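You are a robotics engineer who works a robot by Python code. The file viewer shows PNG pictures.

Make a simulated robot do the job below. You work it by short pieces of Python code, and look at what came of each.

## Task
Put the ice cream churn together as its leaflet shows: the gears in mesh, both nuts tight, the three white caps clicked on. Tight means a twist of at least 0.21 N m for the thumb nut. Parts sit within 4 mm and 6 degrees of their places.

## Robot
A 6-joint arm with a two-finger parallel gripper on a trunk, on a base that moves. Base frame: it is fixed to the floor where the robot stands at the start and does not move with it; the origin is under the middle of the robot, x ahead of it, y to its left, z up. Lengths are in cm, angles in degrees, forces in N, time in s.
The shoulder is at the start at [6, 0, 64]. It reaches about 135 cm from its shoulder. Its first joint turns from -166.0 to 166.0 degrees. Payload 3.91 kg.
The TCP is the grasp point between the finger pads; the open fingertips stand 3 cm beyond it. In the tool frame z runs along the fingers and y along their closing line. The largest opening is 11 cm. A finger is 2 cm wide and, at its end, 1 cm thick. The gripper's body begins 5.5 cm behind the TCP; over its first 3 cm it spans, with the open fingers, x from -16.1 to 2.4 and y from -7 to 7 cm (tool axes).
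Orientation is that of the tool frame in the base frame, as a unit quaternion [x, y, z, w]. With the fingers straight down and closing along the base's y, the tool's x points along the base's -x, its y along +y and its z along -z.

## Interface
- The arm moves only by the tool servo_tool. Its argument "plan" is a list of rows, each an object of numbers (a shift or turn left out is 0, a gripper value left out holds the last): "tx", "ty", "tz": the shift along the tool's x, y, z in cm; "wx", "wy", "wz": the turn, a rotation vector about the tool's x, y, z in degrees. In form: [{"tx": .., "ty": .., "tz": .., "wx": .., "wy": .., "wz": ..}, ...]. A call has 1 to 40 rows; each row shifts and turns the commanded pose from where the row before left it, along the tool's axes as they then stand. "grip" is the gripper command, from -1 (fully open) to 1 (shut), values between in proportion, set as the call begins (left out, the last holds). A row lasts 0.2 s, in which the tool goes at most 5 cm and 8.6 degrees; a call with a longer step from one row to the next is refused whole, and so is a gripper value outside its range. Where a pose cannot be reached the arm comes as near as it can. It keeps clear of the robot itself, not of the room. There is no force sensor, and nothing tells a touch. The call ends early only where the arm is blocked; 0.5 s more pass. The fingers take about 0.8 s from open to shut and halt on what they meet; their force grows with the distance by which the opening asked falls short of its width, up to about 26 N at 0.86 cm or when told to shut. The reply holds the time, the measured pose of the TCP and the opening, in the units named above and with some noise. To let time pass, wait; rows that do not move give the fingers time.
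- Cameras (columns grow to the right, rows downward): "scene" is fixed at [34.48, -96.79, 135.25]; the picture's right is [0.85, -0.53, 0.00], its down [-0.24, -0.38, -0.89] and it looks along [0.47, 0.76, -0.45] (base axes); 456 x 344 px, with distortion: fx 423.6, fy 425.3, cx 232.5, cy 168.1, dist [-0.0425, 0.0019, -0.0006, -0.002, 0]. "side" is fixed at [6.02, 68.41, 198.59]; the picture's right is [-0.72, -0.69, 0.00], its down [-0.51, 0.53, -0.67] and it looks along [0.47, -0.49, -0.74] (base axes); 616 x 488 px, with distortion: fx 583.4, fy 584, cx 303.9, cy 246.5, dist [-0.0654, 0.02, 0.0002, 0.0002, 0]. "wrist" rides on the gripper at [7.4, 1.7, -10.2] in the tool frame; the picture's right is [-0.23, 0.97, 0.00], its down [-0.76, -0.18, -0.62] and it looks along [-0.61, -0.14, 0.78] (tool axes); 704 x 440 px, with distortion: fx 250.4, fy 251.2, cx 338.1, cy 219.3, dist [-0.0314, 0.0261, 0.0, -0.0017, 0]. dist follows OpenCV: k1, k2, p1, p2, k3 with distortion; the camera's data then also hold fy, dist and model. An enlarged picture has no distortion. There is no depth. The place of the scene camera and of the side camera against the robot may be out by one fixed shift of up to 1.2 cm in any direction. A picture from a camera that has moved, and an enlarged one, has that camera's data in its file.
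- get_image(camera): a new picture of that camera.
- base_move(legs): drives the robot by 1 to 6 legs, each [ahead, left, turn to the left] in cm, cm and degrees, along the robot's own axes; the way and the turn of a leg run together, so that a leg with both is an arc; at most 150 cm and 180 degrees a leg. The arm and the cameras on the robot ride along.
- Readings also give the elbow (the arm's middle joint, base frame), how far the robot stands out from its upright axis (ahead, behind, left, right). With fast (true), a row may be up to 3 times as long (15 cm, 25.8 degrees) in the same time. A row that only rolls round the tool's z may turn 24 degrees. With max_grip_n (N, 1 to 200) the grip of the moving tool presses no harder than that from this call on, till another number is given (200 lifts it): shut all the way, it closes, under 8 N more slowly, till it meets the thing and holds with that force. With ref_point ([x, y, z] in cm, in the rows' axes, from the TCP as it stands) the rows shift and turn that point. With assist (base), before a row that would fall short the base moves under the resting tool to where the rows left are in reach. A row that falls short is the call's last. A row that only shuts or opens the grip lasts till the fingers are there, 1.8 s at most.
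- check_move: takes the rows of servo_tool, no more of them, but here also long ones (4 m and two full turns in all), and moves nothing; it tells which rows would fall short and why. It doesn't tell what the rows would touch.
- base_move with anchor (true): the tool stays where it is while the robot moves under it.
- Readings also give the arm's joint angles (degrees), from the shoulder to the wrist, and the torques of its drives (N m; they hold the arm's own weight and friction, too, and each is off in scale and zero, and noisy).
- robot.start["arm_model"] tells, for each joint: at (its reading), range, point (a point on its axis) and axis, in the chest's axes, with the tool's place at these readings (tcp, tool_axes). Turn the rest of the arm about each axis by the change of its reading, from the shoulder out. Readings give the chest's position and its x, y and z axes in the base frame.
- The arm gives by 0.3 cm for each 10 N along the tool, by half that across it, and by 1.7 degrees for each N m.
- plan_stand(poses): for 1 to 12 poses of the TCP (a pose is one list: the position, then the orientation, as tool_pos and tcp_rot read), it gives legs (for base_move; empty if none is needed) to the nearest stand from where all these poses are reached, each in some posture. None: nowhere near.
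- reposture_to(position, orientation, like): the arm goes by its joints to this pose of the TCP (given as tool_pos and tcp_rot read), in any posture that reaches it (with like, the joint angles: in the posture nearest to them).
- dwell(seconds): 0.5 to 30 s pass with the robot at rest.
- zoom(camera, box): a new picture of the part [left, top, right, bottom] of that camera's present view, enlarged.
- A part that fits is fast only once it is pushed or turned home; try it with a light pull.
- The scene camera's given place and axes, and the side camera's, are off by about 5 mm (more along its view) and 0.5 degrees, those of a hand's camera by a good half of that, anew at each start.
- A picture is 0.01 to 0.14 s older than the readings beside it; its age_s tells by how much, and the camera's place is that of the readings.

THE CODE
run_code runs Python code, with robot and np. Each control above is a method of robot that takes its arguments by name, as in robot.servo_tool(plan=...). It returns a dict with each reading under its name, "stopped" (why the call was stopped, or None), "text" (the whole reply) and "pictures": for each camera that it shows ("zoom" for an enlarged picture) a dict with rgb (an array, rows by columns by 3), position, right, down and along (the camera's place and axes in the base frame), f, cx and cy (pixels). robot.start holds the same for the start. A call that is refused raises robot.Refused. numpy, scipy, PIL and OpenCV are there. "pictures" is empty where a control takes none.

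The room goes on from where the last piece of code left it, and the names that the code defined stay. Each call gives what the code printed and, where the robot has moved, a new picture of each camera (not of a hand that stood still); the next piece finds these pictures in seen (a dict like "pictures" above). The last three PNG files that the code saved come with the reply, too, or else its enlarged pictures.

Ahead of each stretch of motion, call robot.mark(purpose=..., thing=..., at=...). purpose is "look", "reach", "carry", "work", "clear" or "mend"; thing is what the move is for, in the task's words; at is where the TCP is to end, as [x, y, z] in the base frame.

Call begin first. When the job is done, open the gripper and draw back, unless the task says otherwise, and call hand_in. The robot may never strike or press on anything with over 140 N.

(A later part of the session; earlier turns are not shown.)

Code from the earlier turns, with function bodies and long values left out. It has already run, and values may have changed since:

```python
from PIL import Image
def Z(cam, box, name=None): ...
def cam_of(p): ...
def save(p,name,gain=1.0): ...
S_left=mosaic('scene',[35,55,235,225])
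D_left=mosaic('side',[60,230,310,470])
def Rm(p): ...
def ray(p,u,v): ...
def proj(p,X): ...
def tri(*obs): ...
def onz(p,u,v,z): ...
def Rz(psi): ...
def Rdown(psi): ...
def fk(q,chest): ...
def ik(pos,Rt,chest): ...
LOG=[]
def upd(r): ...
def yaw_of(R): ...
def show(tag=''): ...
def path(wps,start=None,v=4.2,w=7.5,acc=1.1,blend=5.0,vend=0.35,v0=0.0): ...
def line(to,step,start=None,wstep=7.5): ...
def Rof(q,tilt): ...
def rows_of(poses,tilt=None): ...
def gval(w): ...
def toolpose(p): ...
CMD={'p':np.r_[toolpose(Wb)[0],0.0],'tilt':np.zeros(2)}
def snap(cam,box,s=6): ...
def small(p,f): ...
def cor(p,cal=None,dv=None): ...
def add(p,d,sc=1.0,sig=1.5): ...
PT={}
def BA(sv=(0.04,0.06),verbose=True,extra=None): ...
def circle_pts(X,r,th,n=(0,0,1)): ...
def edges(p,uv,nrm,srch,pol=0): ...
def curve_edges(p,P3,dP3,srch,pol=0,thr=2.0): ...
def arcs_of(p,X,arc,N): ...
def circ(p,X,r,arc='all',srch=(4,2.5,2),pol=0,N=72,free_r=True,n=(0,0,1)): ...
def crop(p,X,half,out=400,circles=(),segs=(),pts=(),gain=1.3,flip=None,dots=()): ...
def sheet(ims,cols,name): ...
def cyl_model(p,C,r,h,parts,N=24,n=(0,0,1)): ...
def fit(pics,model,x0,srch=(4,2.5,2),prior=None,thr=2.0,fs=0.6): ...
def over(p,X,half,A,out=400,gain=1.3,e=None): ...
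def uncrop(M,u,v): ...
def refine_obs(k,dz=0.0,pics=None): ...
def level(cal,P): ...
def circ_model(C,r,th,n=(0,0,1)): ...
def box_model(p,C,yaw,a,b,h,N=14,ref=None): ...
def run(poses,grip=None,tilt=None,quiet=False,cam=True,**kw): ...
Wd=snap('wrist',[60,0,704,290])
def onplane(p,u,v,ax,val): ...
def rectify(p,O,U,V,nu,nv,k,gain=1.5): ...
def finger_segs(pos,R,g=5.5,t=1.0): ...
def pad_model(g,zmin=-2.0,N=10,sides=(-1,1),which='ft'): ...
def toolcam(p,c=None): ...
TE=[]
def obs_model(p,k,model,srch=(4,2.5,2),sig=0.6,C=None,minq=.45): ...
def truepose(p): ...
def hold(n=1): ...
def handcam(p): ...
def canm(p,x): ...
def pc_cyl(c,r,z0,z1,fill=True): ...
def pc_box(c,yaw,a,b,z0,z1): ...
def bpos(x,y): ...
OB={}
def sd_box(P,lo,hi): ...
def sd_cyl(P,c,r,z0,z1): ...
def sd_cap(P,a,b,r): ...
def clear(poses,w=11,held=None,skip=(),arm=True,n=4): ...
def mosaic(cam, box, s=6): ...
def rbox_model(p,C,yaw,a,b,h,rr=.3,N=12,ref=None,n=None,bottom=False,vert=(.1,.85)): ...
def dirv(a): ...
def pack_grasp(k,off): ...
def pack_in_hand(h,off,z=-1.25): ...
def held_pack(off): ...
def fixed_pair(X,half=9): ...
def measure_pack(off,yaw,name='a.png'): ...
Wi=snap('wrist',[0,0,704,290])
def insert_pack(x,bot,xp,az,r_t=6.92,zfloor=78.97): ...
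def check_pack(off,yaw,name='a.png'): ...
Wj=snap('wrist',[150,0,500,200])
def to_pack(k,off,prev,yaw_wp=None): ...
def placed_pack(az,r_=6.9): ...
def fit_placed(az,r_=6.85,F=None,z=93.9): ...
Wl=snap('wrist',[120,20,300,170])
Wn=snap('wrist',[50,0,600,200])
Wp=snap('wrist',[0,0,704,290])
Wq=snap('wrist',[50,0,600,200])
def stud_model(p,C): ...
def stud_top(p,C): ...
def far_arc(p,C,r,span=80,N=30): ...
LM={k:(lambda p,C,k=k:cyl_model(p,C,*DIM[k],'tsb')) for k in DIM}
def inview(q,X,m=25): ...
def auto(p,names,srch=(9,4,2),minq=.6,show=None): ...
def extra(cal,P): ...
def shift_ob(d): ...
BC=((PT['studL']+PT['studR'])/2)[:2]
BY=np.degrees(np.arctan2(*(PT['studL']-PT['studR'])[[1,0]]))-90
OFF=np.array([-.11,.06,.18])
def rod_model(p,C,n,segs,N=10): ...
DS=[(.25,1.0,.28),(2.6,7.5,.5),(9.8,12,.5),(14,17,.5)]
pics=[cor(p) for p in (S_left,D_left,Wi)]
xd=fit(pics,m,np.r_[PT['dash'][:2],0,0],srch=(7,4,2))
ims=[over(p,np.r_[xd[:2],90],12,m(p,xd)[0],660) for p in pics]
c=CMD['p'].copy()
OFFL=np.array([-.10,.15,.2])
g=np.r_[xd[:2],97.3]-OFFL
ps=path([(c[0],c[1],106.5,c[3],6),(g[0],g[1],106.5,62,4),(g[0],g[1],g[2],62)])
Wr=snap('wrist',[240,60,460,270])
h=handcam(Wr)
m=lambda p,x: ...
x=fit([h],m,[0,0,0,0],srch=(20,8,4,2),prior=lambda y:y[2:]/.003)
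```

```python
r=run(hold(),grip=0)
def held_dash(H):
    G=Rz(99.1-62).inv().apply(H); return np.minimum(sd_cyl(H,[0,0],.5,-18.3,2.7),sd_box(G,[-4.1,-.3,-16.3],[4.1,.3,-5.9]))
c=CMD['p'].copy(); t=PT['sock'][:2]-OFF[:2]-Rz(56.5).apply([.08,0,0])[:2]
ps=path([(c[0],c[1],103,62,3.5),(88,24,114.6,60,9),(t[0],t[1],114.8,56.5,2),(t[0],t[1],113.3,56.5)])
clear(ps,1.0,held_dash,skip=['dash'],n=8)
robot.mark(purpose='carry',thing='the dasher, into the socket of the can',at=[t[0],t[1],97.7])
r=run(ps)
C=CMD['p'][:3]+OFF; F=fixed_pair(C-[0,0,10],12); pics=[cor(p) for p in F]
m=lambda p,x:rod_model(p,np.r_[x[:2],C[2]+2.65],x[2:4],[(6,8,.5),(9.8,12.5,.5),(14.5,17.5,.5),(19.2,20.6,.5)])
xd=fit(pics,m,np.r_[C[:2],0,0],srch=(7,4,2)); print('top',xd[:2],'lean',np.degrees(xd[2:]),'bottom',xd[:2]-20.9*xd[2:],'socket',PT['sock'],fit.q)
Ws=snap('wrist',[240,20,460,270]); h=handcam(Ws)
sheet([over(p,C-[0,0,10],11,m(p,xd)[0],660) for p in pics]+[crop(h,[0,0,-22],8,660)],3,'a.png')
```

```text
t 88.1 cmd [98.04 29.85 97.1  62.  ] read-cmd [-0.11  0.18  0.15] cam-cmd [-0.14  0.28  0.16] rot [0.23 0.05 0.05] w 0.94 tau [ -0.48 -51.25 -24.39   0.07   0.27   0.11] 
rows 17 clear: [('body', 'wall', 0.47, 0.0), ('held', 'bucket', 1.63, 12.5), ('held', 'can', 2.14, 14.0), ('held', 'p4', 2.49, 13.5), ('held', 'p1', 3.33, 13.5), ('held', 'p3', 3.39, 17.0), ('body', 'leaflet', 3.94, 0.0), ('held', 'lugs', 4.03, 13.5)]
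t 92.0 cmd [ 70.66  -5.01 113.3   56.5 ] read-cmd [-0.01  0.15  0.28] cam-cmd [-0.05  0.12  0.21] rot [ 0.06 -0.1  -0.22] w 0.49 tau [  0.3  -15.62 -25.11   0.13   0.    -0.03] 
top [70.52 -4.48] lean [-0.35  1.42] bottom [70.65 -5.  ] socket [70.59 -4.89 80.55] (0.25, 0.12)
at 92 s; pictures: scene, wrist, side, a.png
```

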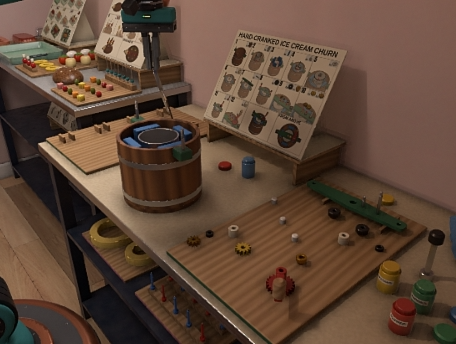

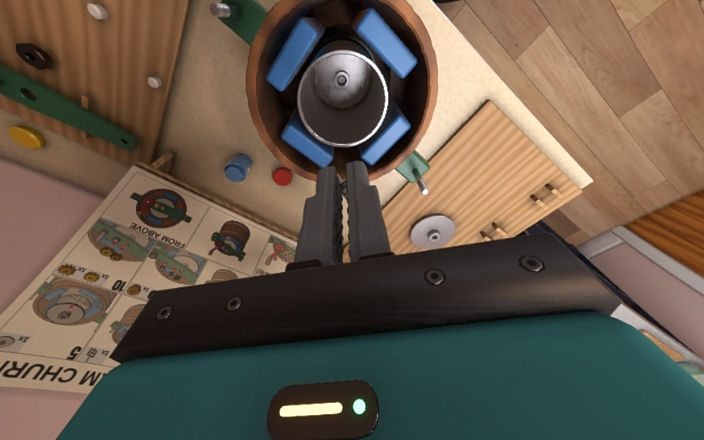

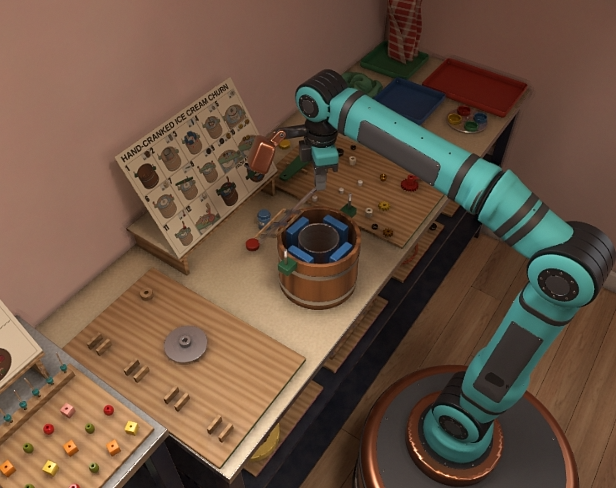

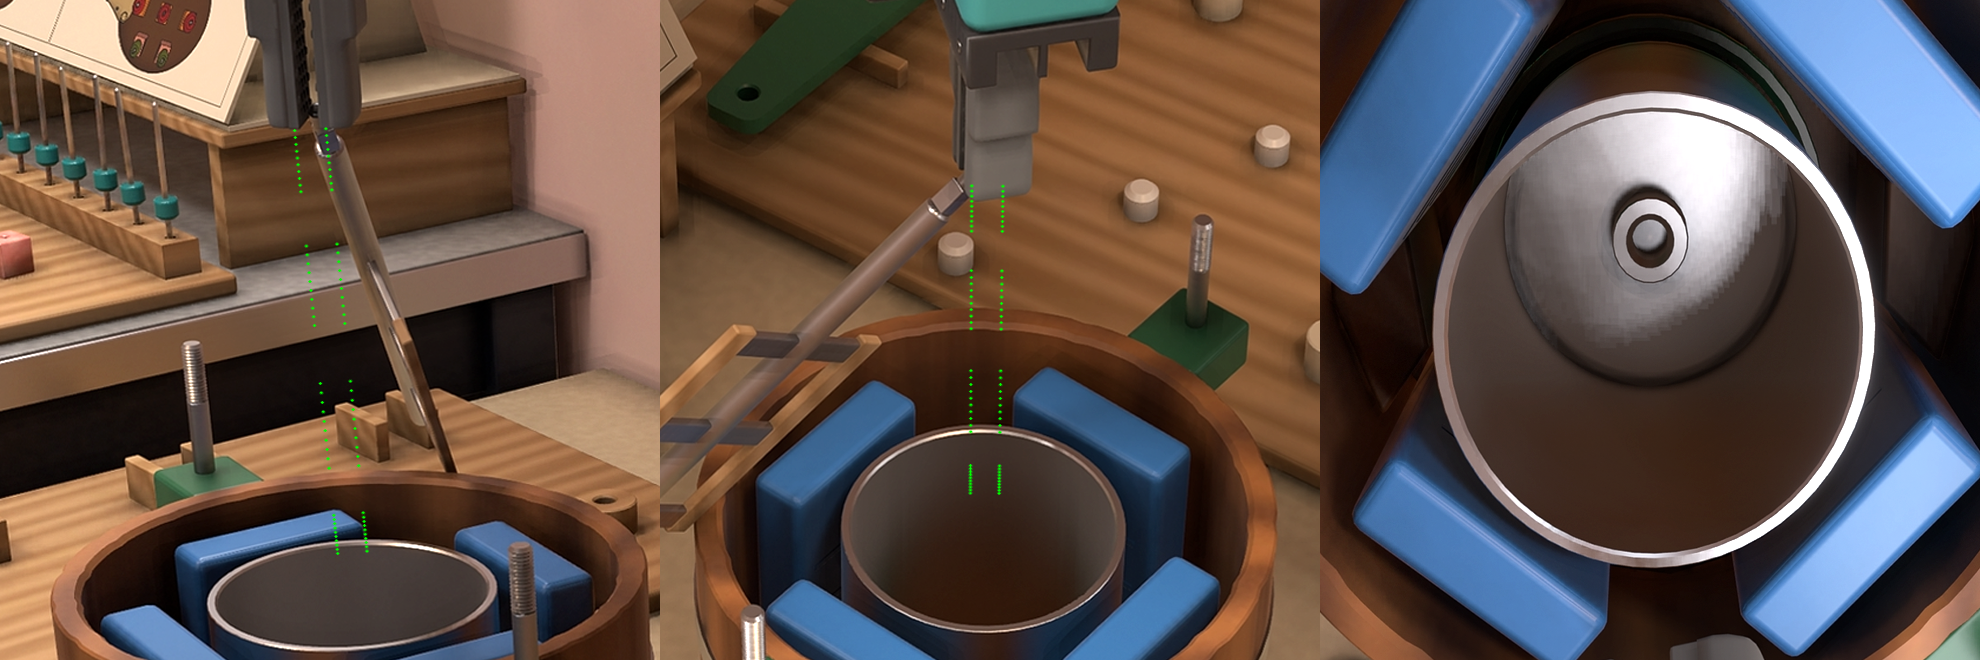

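```python
Sx=snap('scene',[105,45,235,175]); Dx=snap('side',[235,160,375,290])
Wx=snap('wrist',[280,130,410,270])
sheet([small(Sx,1.2),small(Dx,1.15)],2,'a.png')
im=np.array(Image.open('a.png')); save(im,'a.png',1.4)
save(Wx,'b.png',1.8)
for p in (Sx,Dx):
    q=cor(p)
    for k in ('studL','studR','canb'):
        x=fit([q],lambda p,x:LM[k](p,np.r_[x,PT[k][2]]),PT[k][:2],srch=(6,3,2)); print(p['cam'],k,x-PT[k][:2],fit.q)
print(LOG[-1]); print(LOG[-2])
```

```text
scene studL [-0.01  0.02] (0.08, 0.96)
scene studR [-0.01 -0.04] (0.1, 1.0)
scene canb [0.01 0.01] (0.28, 0.87)
side studL [ 0.02 -0.02] (0.09, 0.58)
side studR [-0.01 -0.03] (0.26, 0.75)
side canb [ 0.   -0.02] (0.33, 0.92)
{'stopped': None, 'time': 92.0, 'tool_pos': [70.65, -4.86, 113.58], 'tcp_rot': [-0.472, 0.882, 0.0, 0.001], 'width': 0.49, 'joint angles': [-4.9, -10.6, 0.0, 93.7, 0.1, 96.6, -51.4], 'joint torques': [0.3, -15.62, 0.37, -25.11, 0.13, 0.0, -0.03], 'elbow': [16.79, -9.43, 123.02], "joints allow a turn about the tool's z of": [220.0, -120.0], 'robot x, y, heading': [17.12, -8.98, 0.1], 'stands out': [63.5, 30.5, 30.5, 30.5], 'chest position': [23.11, -8.99, 63.89], 'chest axes': [[1.0, 0.0001, -0.0021], [-0.0001, 1.0, -0.0002], [0.0021, 0.0002, 1.0]]}
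{'stopped': None, 'time': 88.1, 'tool_pos': [97.93, 30.03, 97.25], 'tcp_rot': [-0.515, 0.857, 0.001, 0.0], 'width': 0.94, 'joint angles': [-27.5, 24.7, 0.0, 67.7, 0.2, 87.3, -34.6], 'joint torques': [-0.48, -51.25, 0.28, -24.39, 0.07, 0.27, 0.11], 'elbow': [48.63, 4.58, 115.68], "joints allow a turn about the tool's z of": [200.0, -130.0], 'robot x, y, heading': [17.12, -8.98, 0.1], 'stands out': [89.7, 30.5, 55.8, 30.5], 'chest position': [23.11, -8.83, 63.92], 'chest axes': [[1.0, 0.0, -0.0045], [0.0, 1.0, -0.0019], [0.0045, 0.0019, 1.0]]}
at 92 s; pictures: a.png, b.png
```

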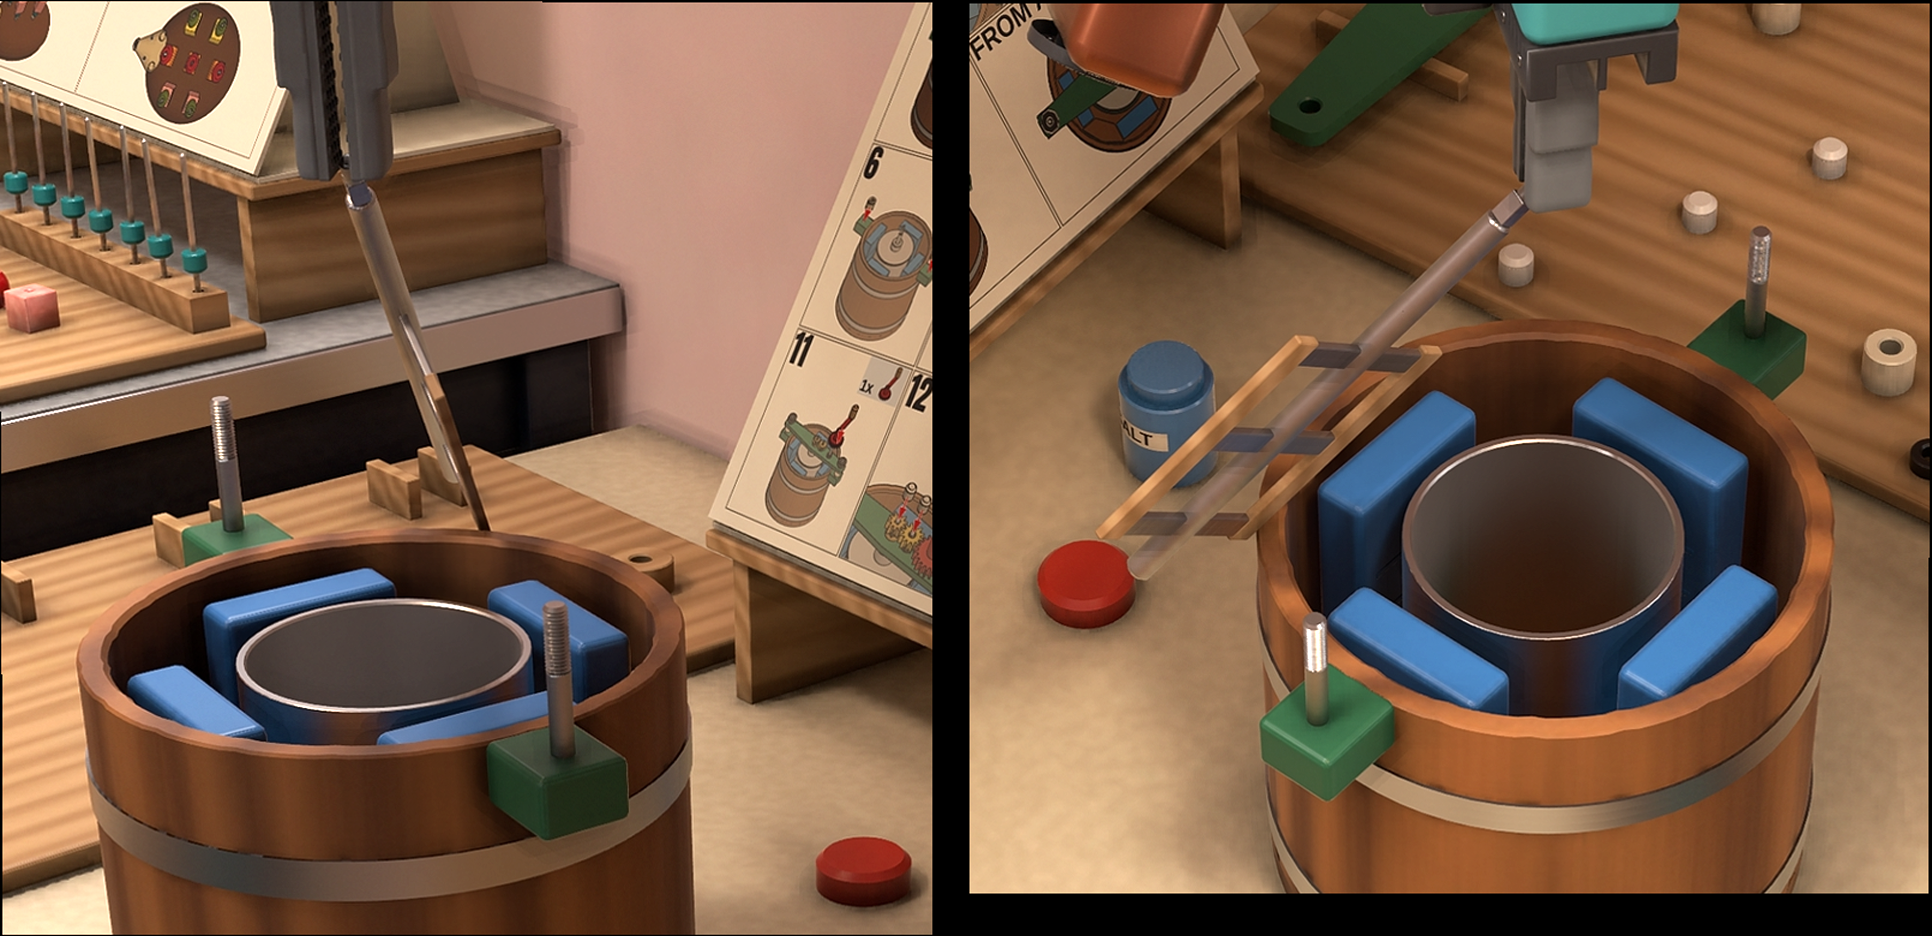

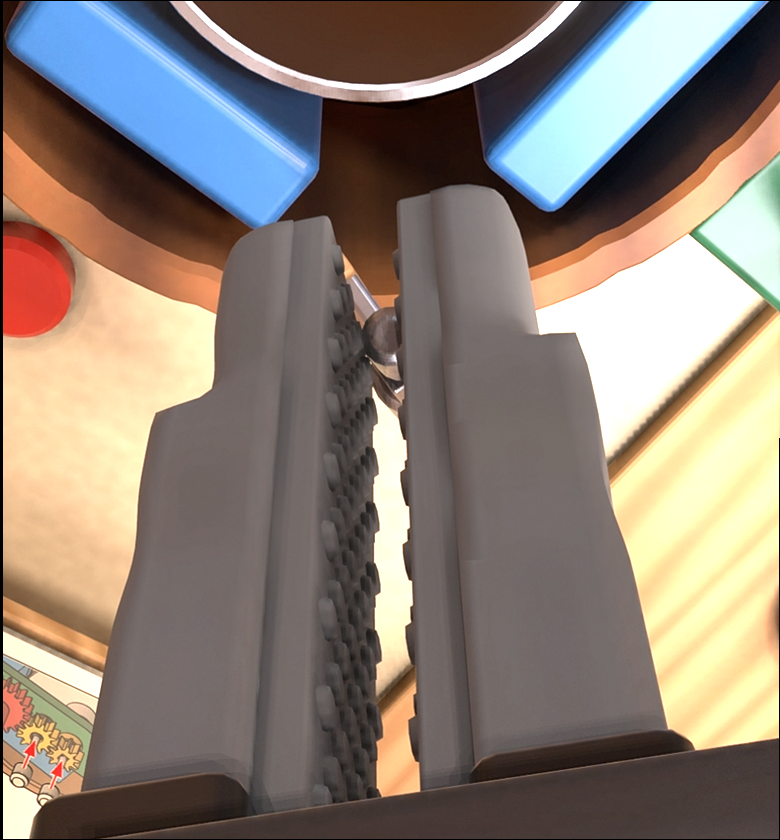

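```python
qs,qd=cor(Sx),cor(Dx)
def sp(u,v): return (qs,(u+.5)/1.2-.5,(v+.5)/1.2-.5)
def dp(u,v): return (qd,(u-966+.5)/1.15-.5,(v+.5)/1.15-.5)
sh=tri(sp(362,203),dp(1503,222)); bt=tri(sp(450,479),dp(1137,573)); pt=tri(sp(432,377),dp(1432,350)); pb=tri(sp(487,528),dp(1243,537))
for n_,v in zip(('shoulder','bottom','paddle top near','paddle bottom near'),(sh,bt,pt,pb)): print(n_,v,'r from bucket %.2f'%np.linalg.norm(v[0][:2]-BC))
ax=sh[0]-bt[0]; print(np.linalg.norm(ax),ax/np.linalg.norm(ax),np.degrees(np.arccos(ax[2]/np.linalg.norm(ax))),np.degrees(np.arctan2(-ax[1],-ax[0])))
print('tcp',CMD['p'][:3]+OFF)
Hd=snap('side',[110,265,190,330]); Hs=snap('scene',[165,100,241,157])
sheet([crop(qs,sh[0]+[0,0,1],3,620,gain=1.8),crop(qd,sh[0]+[0,0,1],3,620,gain=1.6),crop(qs,pb[0],4,620,gain=1.8),crop(qd,pb[0],5,620,gain=1.6),crop(cor(Hd),[97.94,30,80],3,620),crop(cor(Hs),[97.94,30,80],3,620,gain=1.6)],3,'a.png')
```

```text
shoulder (array([ 71.59,  -3.67, 109.06]), [0.016, 0.016]) r from bucket 1.65
bottom (array([78.61,  7.07, 95.23]), [0.133, 0.133]) r from bucket 14.47
paddle top near (array([ 73.92,  -2.68, 102.51]), [0.101, 0.101]) r from bucket 4.04
paddle bottom near (array([77.94,  2.79, 94.55]), [0.114, 0.114]) r from bucket 10.69
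18.866145216412985 [-0.37 -0.57  0.73] 42.8516462615231 56.85174251129775
tcp [ 70.55  -4.95 113.48]
at 92 s; pictures: a.png
```

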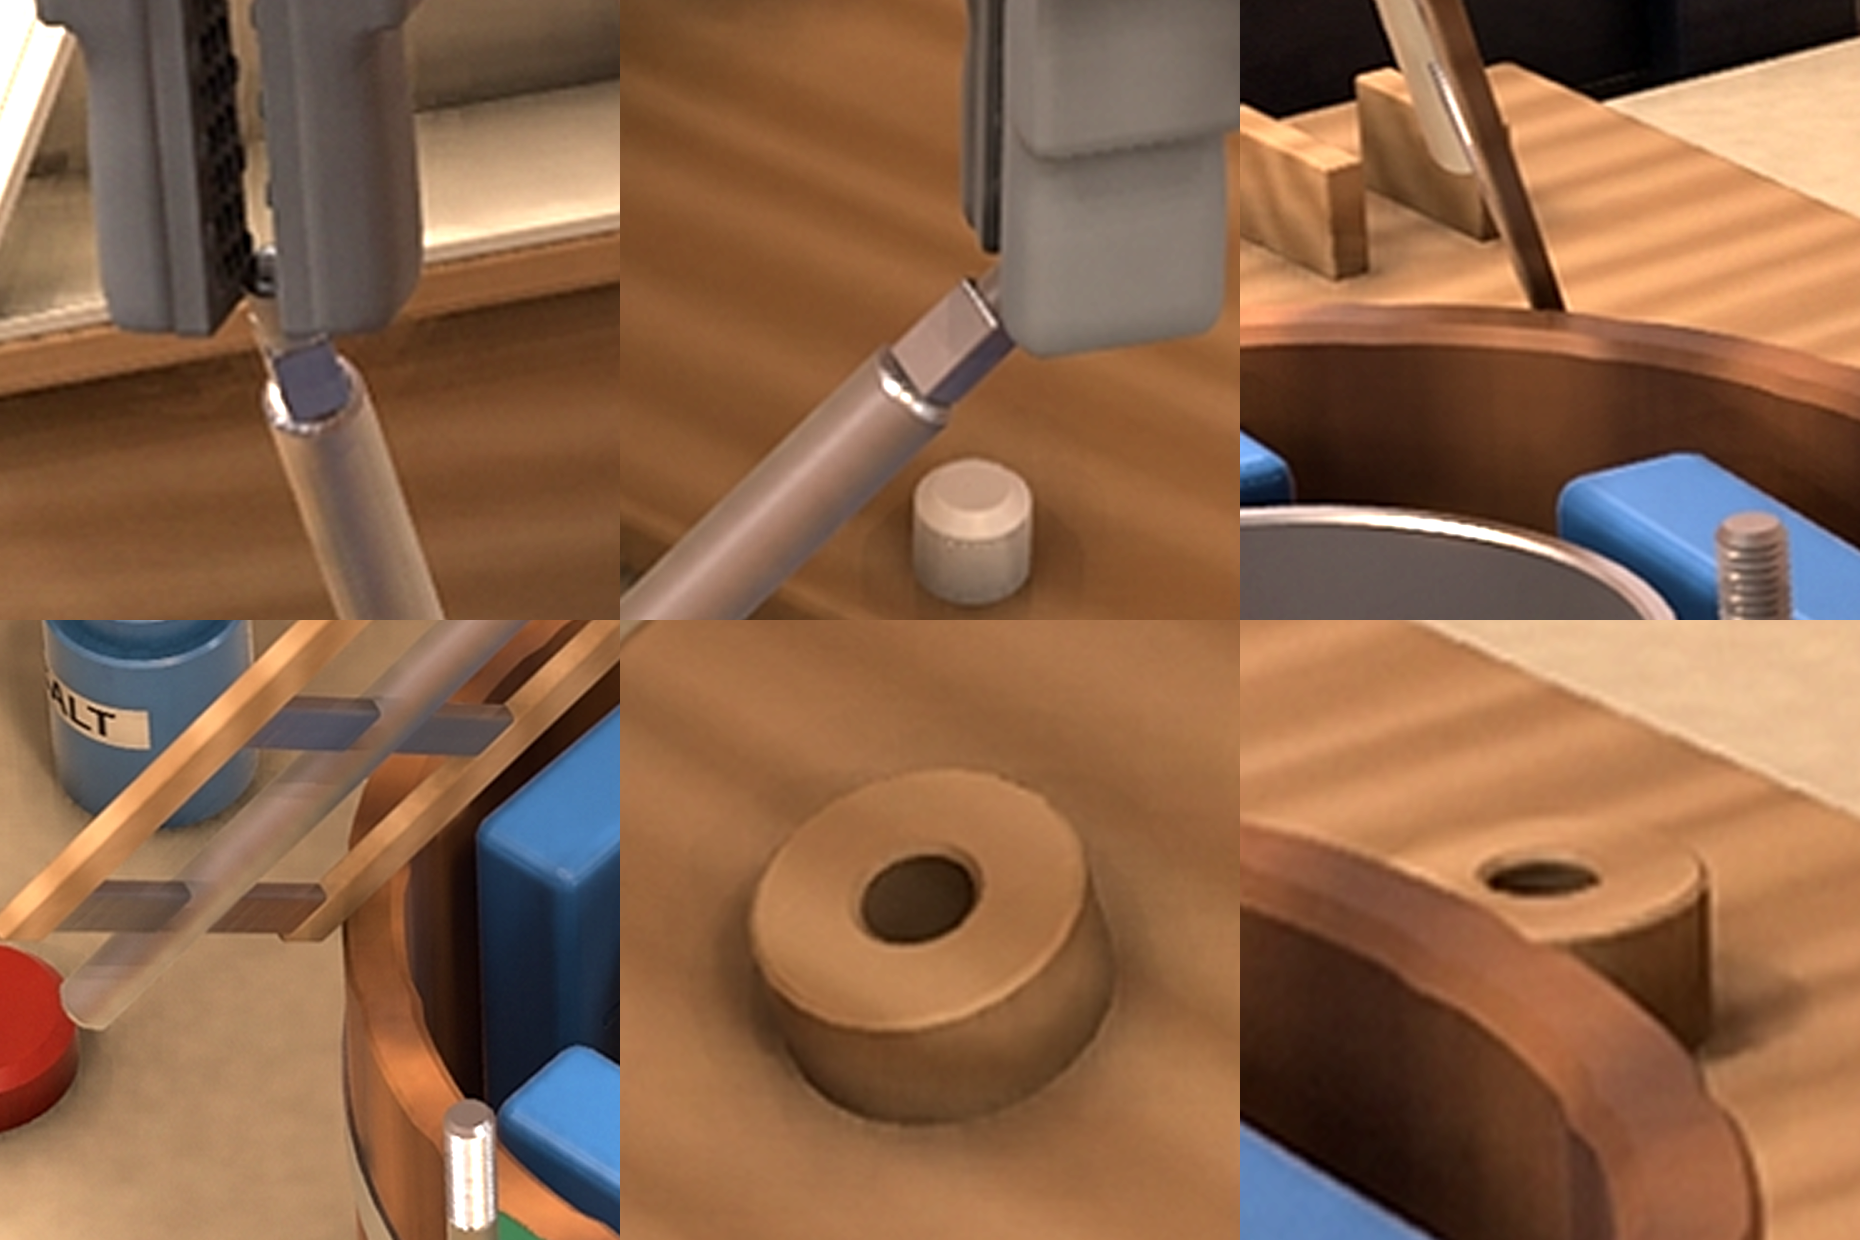

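```python
def dasher_axis(X0,n0,srch=(10,5,2),name='a.png',segs=((2.7,8,.5),(9.9,12.5,.5),(14.5,17.5,.5),(19.3,20.6,.5)),extra_pics=()):
    """fit the dasher from its top X0 and upward axis n0 in both fixed cameras"""
    X0=np.array(X0,float); n0=np.array(n0,float)/np.linalg.norm(n0)
    F=fixed_pair(X0-10*n0,13); pics=[cor(p) for p in F]
    m=lambda p,x:rod_model(p,np.r_[x[:2],X0[2]],x[2:4],segs)
    x=fit(pics,m,np.r_[X0[:2],n0[:2]/n0[2]],srch=srch); n=np.r_[x[2:],1]; n/=np.linalg.norm(n)
    print('axis at top z',np.r_[x[:2],X0[2]],'tilt %.1f toward az %.0f'%(np.degrees(np.arccos(n[2])),np.degrees(np.arctan2(-n[1],-n[0]))),'bottom',np.r_[x[:2],X0[2]]-20.95*n,fit.q)
    ims=[over(p,X0-10*n0,12,m(p,x)[0],620,1.5) for p in pics]+[np.vstack([crop(p,X0-n0,2.2,310,gain=1.7) for p in pics])]
    sheet(ims,3,name); return np.r_[x[:2],X0[2]],n,F
c=CMD['p'].copy(); u=dirv(56.5)
robot.mark(purpose='mend',thing='the dasher, slipped in the grip: bring it upright',at=[c[0]+13*u[0],c[1]+13*u[1],113.5])
r=run(path([(c[0]+3*u[0],c[1]+3*u[1],c[2],c[3])],v=1.0,acc=.4,vend=.15))
X0=np.array([70.76+3*u[0],-4.95+3*u[1],110.7])
F=fixed_pair(X0+np.r_[5*u,-8],13)
sheet([crop(cor(p),X0+np.r_[5*u,-8],12,620,gain=1.5,segs=[[X0,X0+21*np.r_[np.sin(np.radians(a))*u,-np.cos(np.radians(a))]] for a in(43,33)]) for p in F]+[np.vstack([crop(cor(p),X0-[0,0,.7],2.2,310,gain=1.7) for p in F])],3,'a.png')
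```

```text
t 93.3 cmd [ 72.31  -2.51 113.3   56.5 ] read-cmd [-0.05  0.07  0.28] cam-cmd [-0.12  0.33  0.11] rot [ 0.1  -0.07 -0.15] w 0.49 tau [  0.08 -17.41 -24.87   0.24  -0.22   0.12]
at 93 s; pictures: scene, wrist, side, a.png
```

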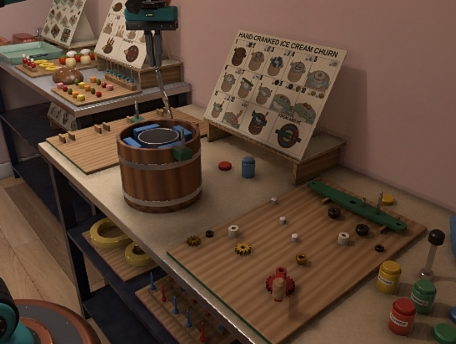

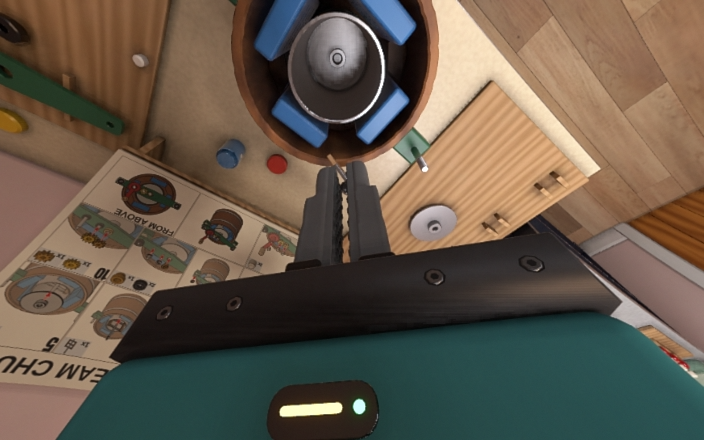

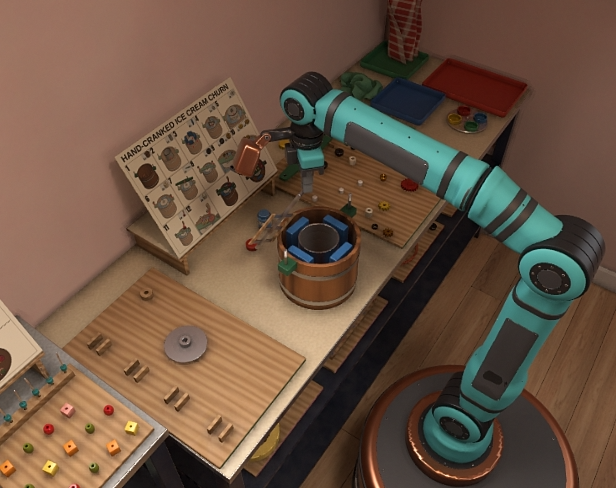

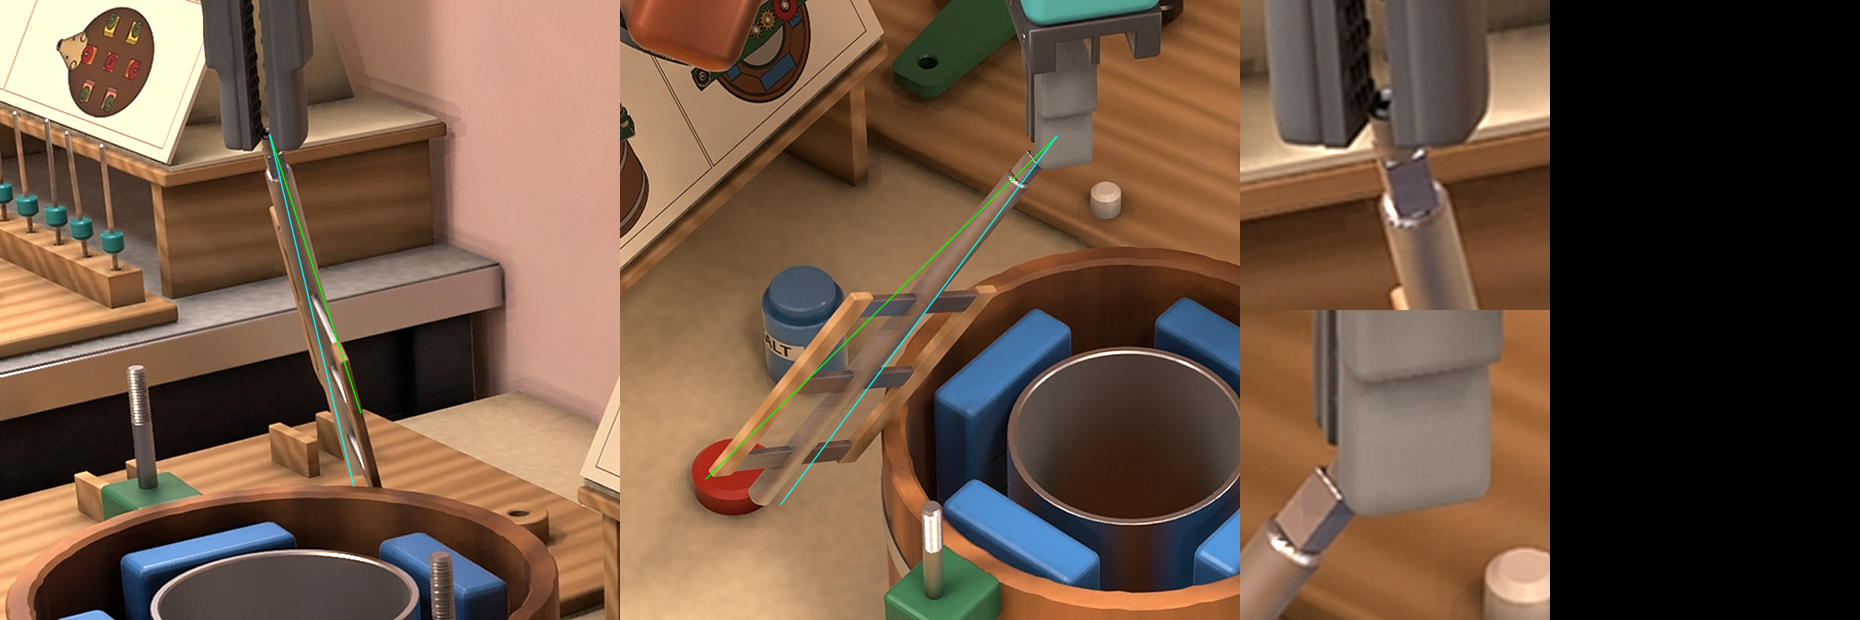

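```python
c=CMD['p'].copy()
r=run(path([(c[0]+10.5*u[0],c[1]+10.5*u[1],c[2]+1.5,c[3])],v=1.3,acc=.35,vend=.12))
X0=np.array([70.76+13.5*u[0],-4.95+13.5*u[1],112.2])
F=fixed_pair(X0+np.r_[2*u,-9],13)
sheet([crop(cor(p),X0+np.r_[2*u,-9],12,620,gain=1.5,segs=[[X0,X0+21*np.r_[np.sin(np.radians(a))*u,-np.cos(np.radians(a))]] for a in(0,10,20)]) for p in F]+[np.vstack([crop(cor(p),X0-[0,0,.7],2.2,310,gain=1.7) for p in F])],3,'a.png')
```

```text
t 95.9 cmd [ 78.11   6.25 114.8   56.5 ] read-cmd [-0.15  0.2   0.27] cam-cmd [-0.09  0.16  0.1 ] rot [-0.13 -0.06 -0.26] w 0.49 tau [ -0.27 -25.93 -25.78   0.25  -0.1    0.02]
at 96 s; pictures: scene, wrist, side, a.png
```

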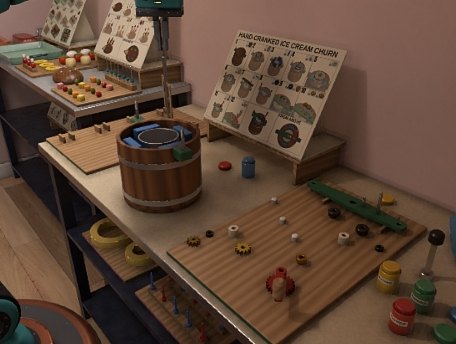

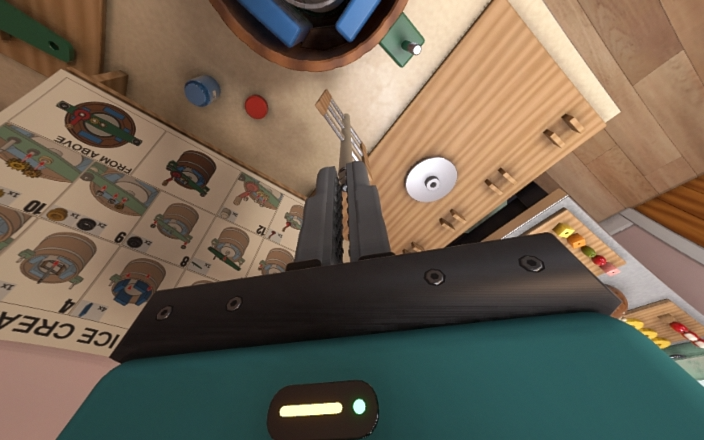

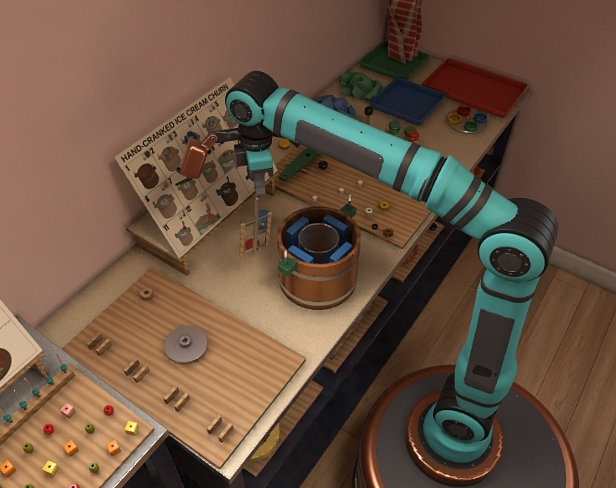

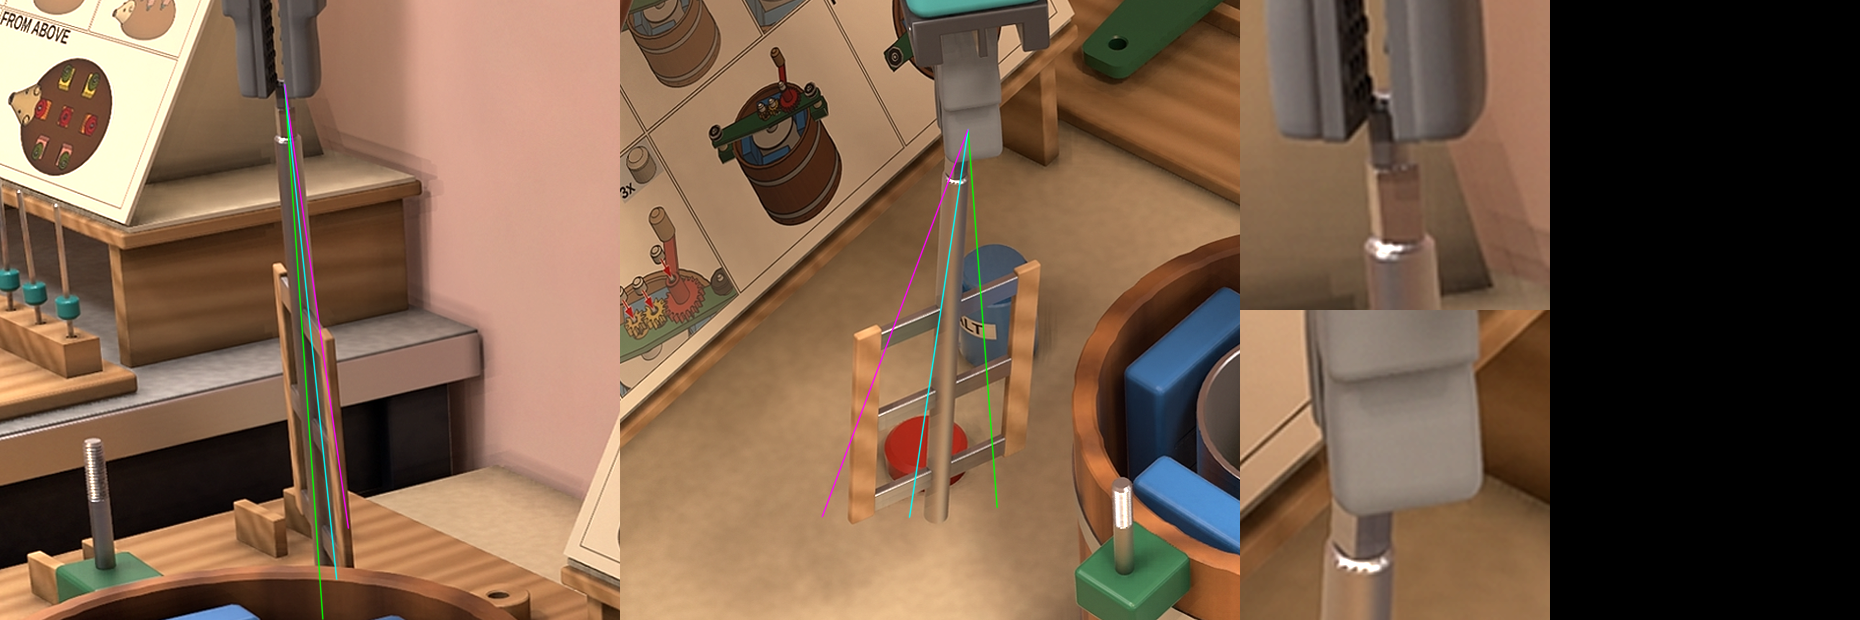

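```python
Xt,n,F=dasher_axis(X0+np.r_[.25*u,0],np.r_[-np.sin(np.radians(6))*u,1],segs=((2.7,8,.5),(9.9,12.5,.5),(14.5,16,.5)))
pics=[cor(p) for p in F]
Wy=snap('wrist',[280,60,410,240]); h=handcam(Wy)
save(Wy,'b.png',1.3)
# depth of the shoulder
ims=[crop(p,Xt-2.25*n,1.6,500,gain=1.6,circles=[(Xt-2.25*n,.42,n),(Xt,.17,n)]) for p in pics]+[crop(pics[1],Xt-20.95*n,1.6,500,gain=1.4,circles=[(Xt-20.95*n,.42,n)])]
sheet(ims,3,'c.png')
print('in hand',Rz(-56.5).apply(Xt-(CMD['p'][:3]+OFF)))
```

```text
axis at top z [ 78.32   6.72 112.2 ] tilt 6.0 toward az 57 bottom [79.52  8.56 91.37] (0.21, 0.84)
in hand [ 0.52 -0.04 -2.78]
at 96 s; pictures: a.png, b.png, c.png
```

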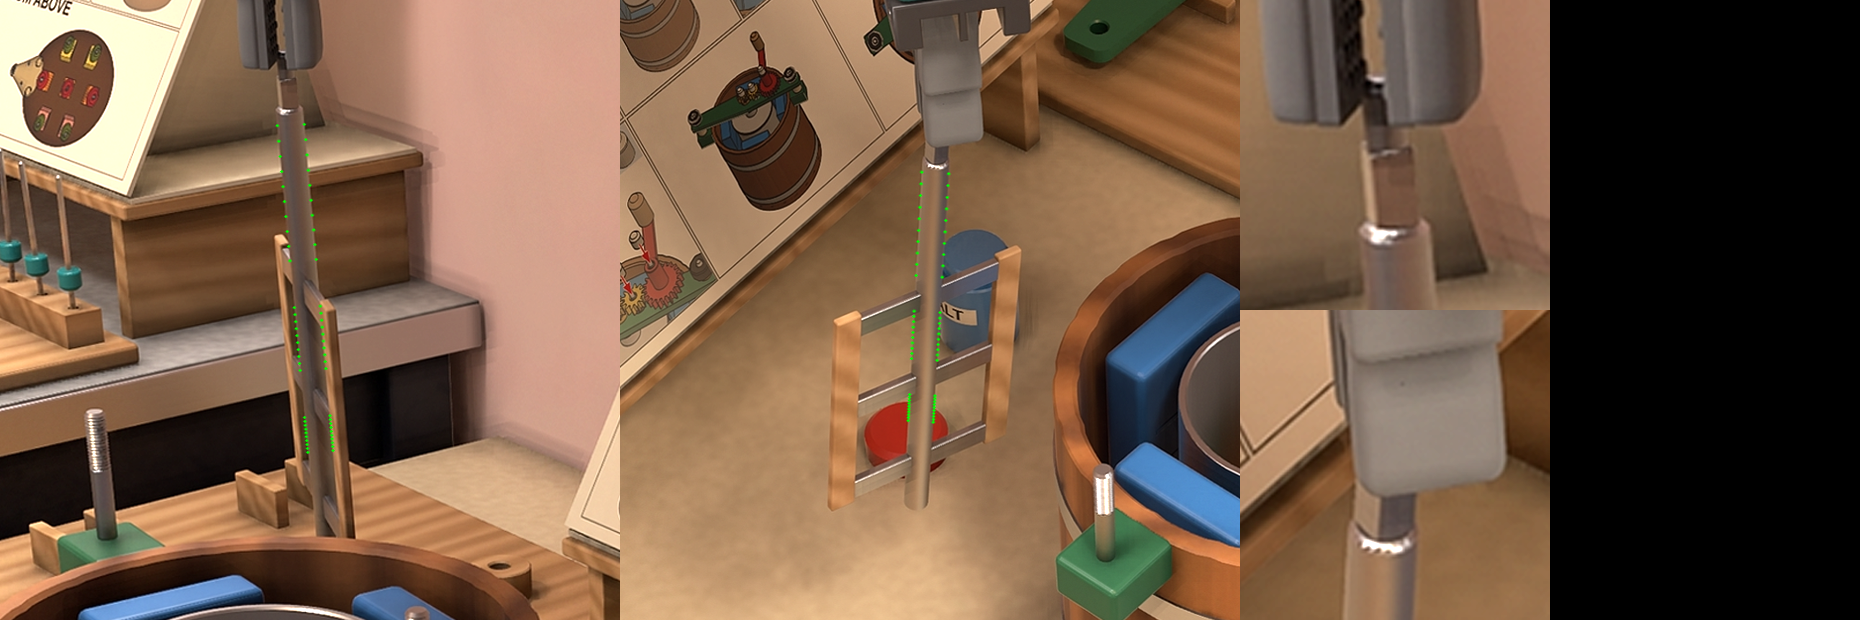

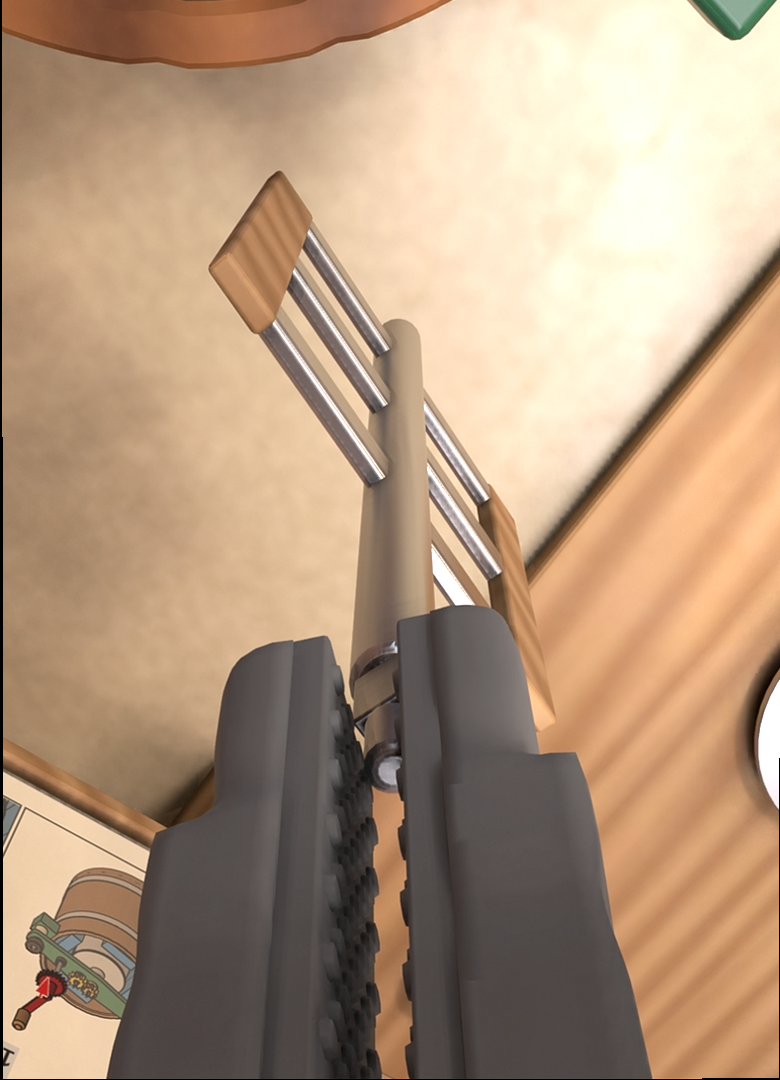

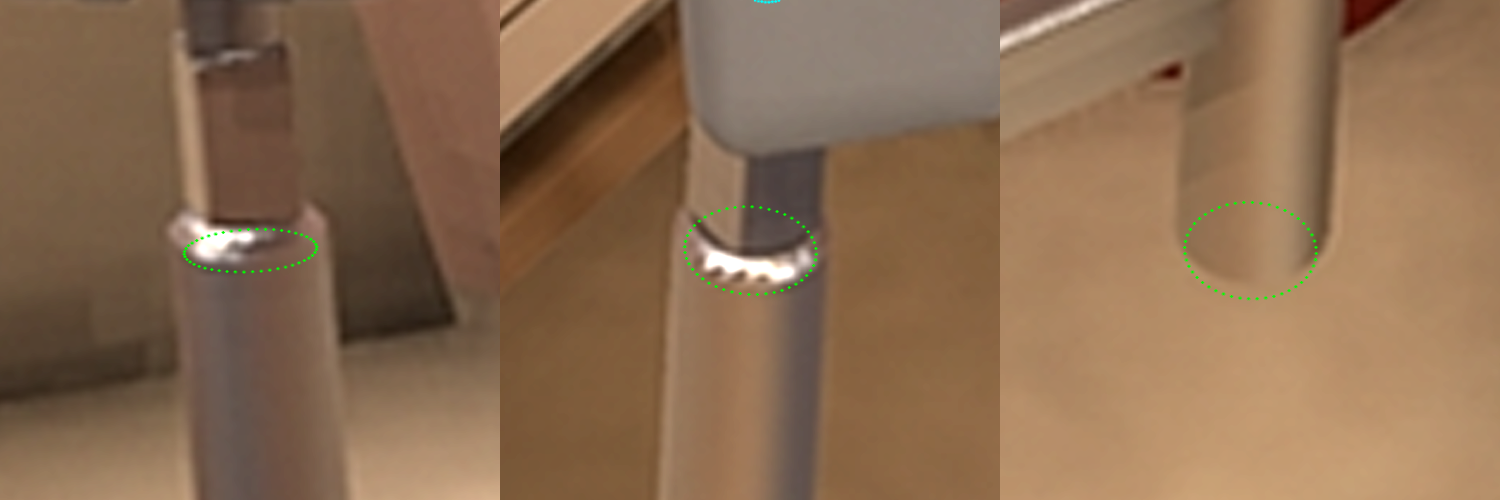

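```python
c=CMD['p'].copy(); t=PT['sock'][:2]-.23*u-OFF[:2]
tl=6.0*np.array([-u[1],u[0]])
robot.mark(purpose='mend',thing='the dasher, over the can',at=[t[0],t[1],119.5])
ps=path([(c[0],c[1],120.3,c[3],2.2),(t[0],t[1],119.6,c[3])],v=1.8,acc=.4,vend=.12); print(len(ps))
r=run(ps,tilt=tl)
X0=CMD['p'][:3]+OFF+np.r_[.23*u,-2.62]
Xt,n,F=dasher_axis(X0,[0,0,1],srch=(14,6,2))
print('socket',PT['sock'])
Wz=snap('wrist',[280,20,410,240]); save(Wz,'b.png',1.3)
```

```text
16
t 99.5 cmd [ 70.58  -5.14 119.6   56.5 ] read-cmd [-0.18  0.26  0.3 ] cam-cmd [-0.13  0.21  0.22] rot [ 0.18 -0.04 -0.18] w 0.49 tau [  0.04 -17.65 -24.54  -0.04   0.16  -0.03] 
axis at top z [ 70.73  -4.95 117.16] tilt 0.6 toward az 170 bottom [70.52 -4.91 96.21] (0.2, 0.7)
socket [70.59 -4.89 80.55]
at 99 s; pictures: scene, wrist, side, a.png, b.png
```

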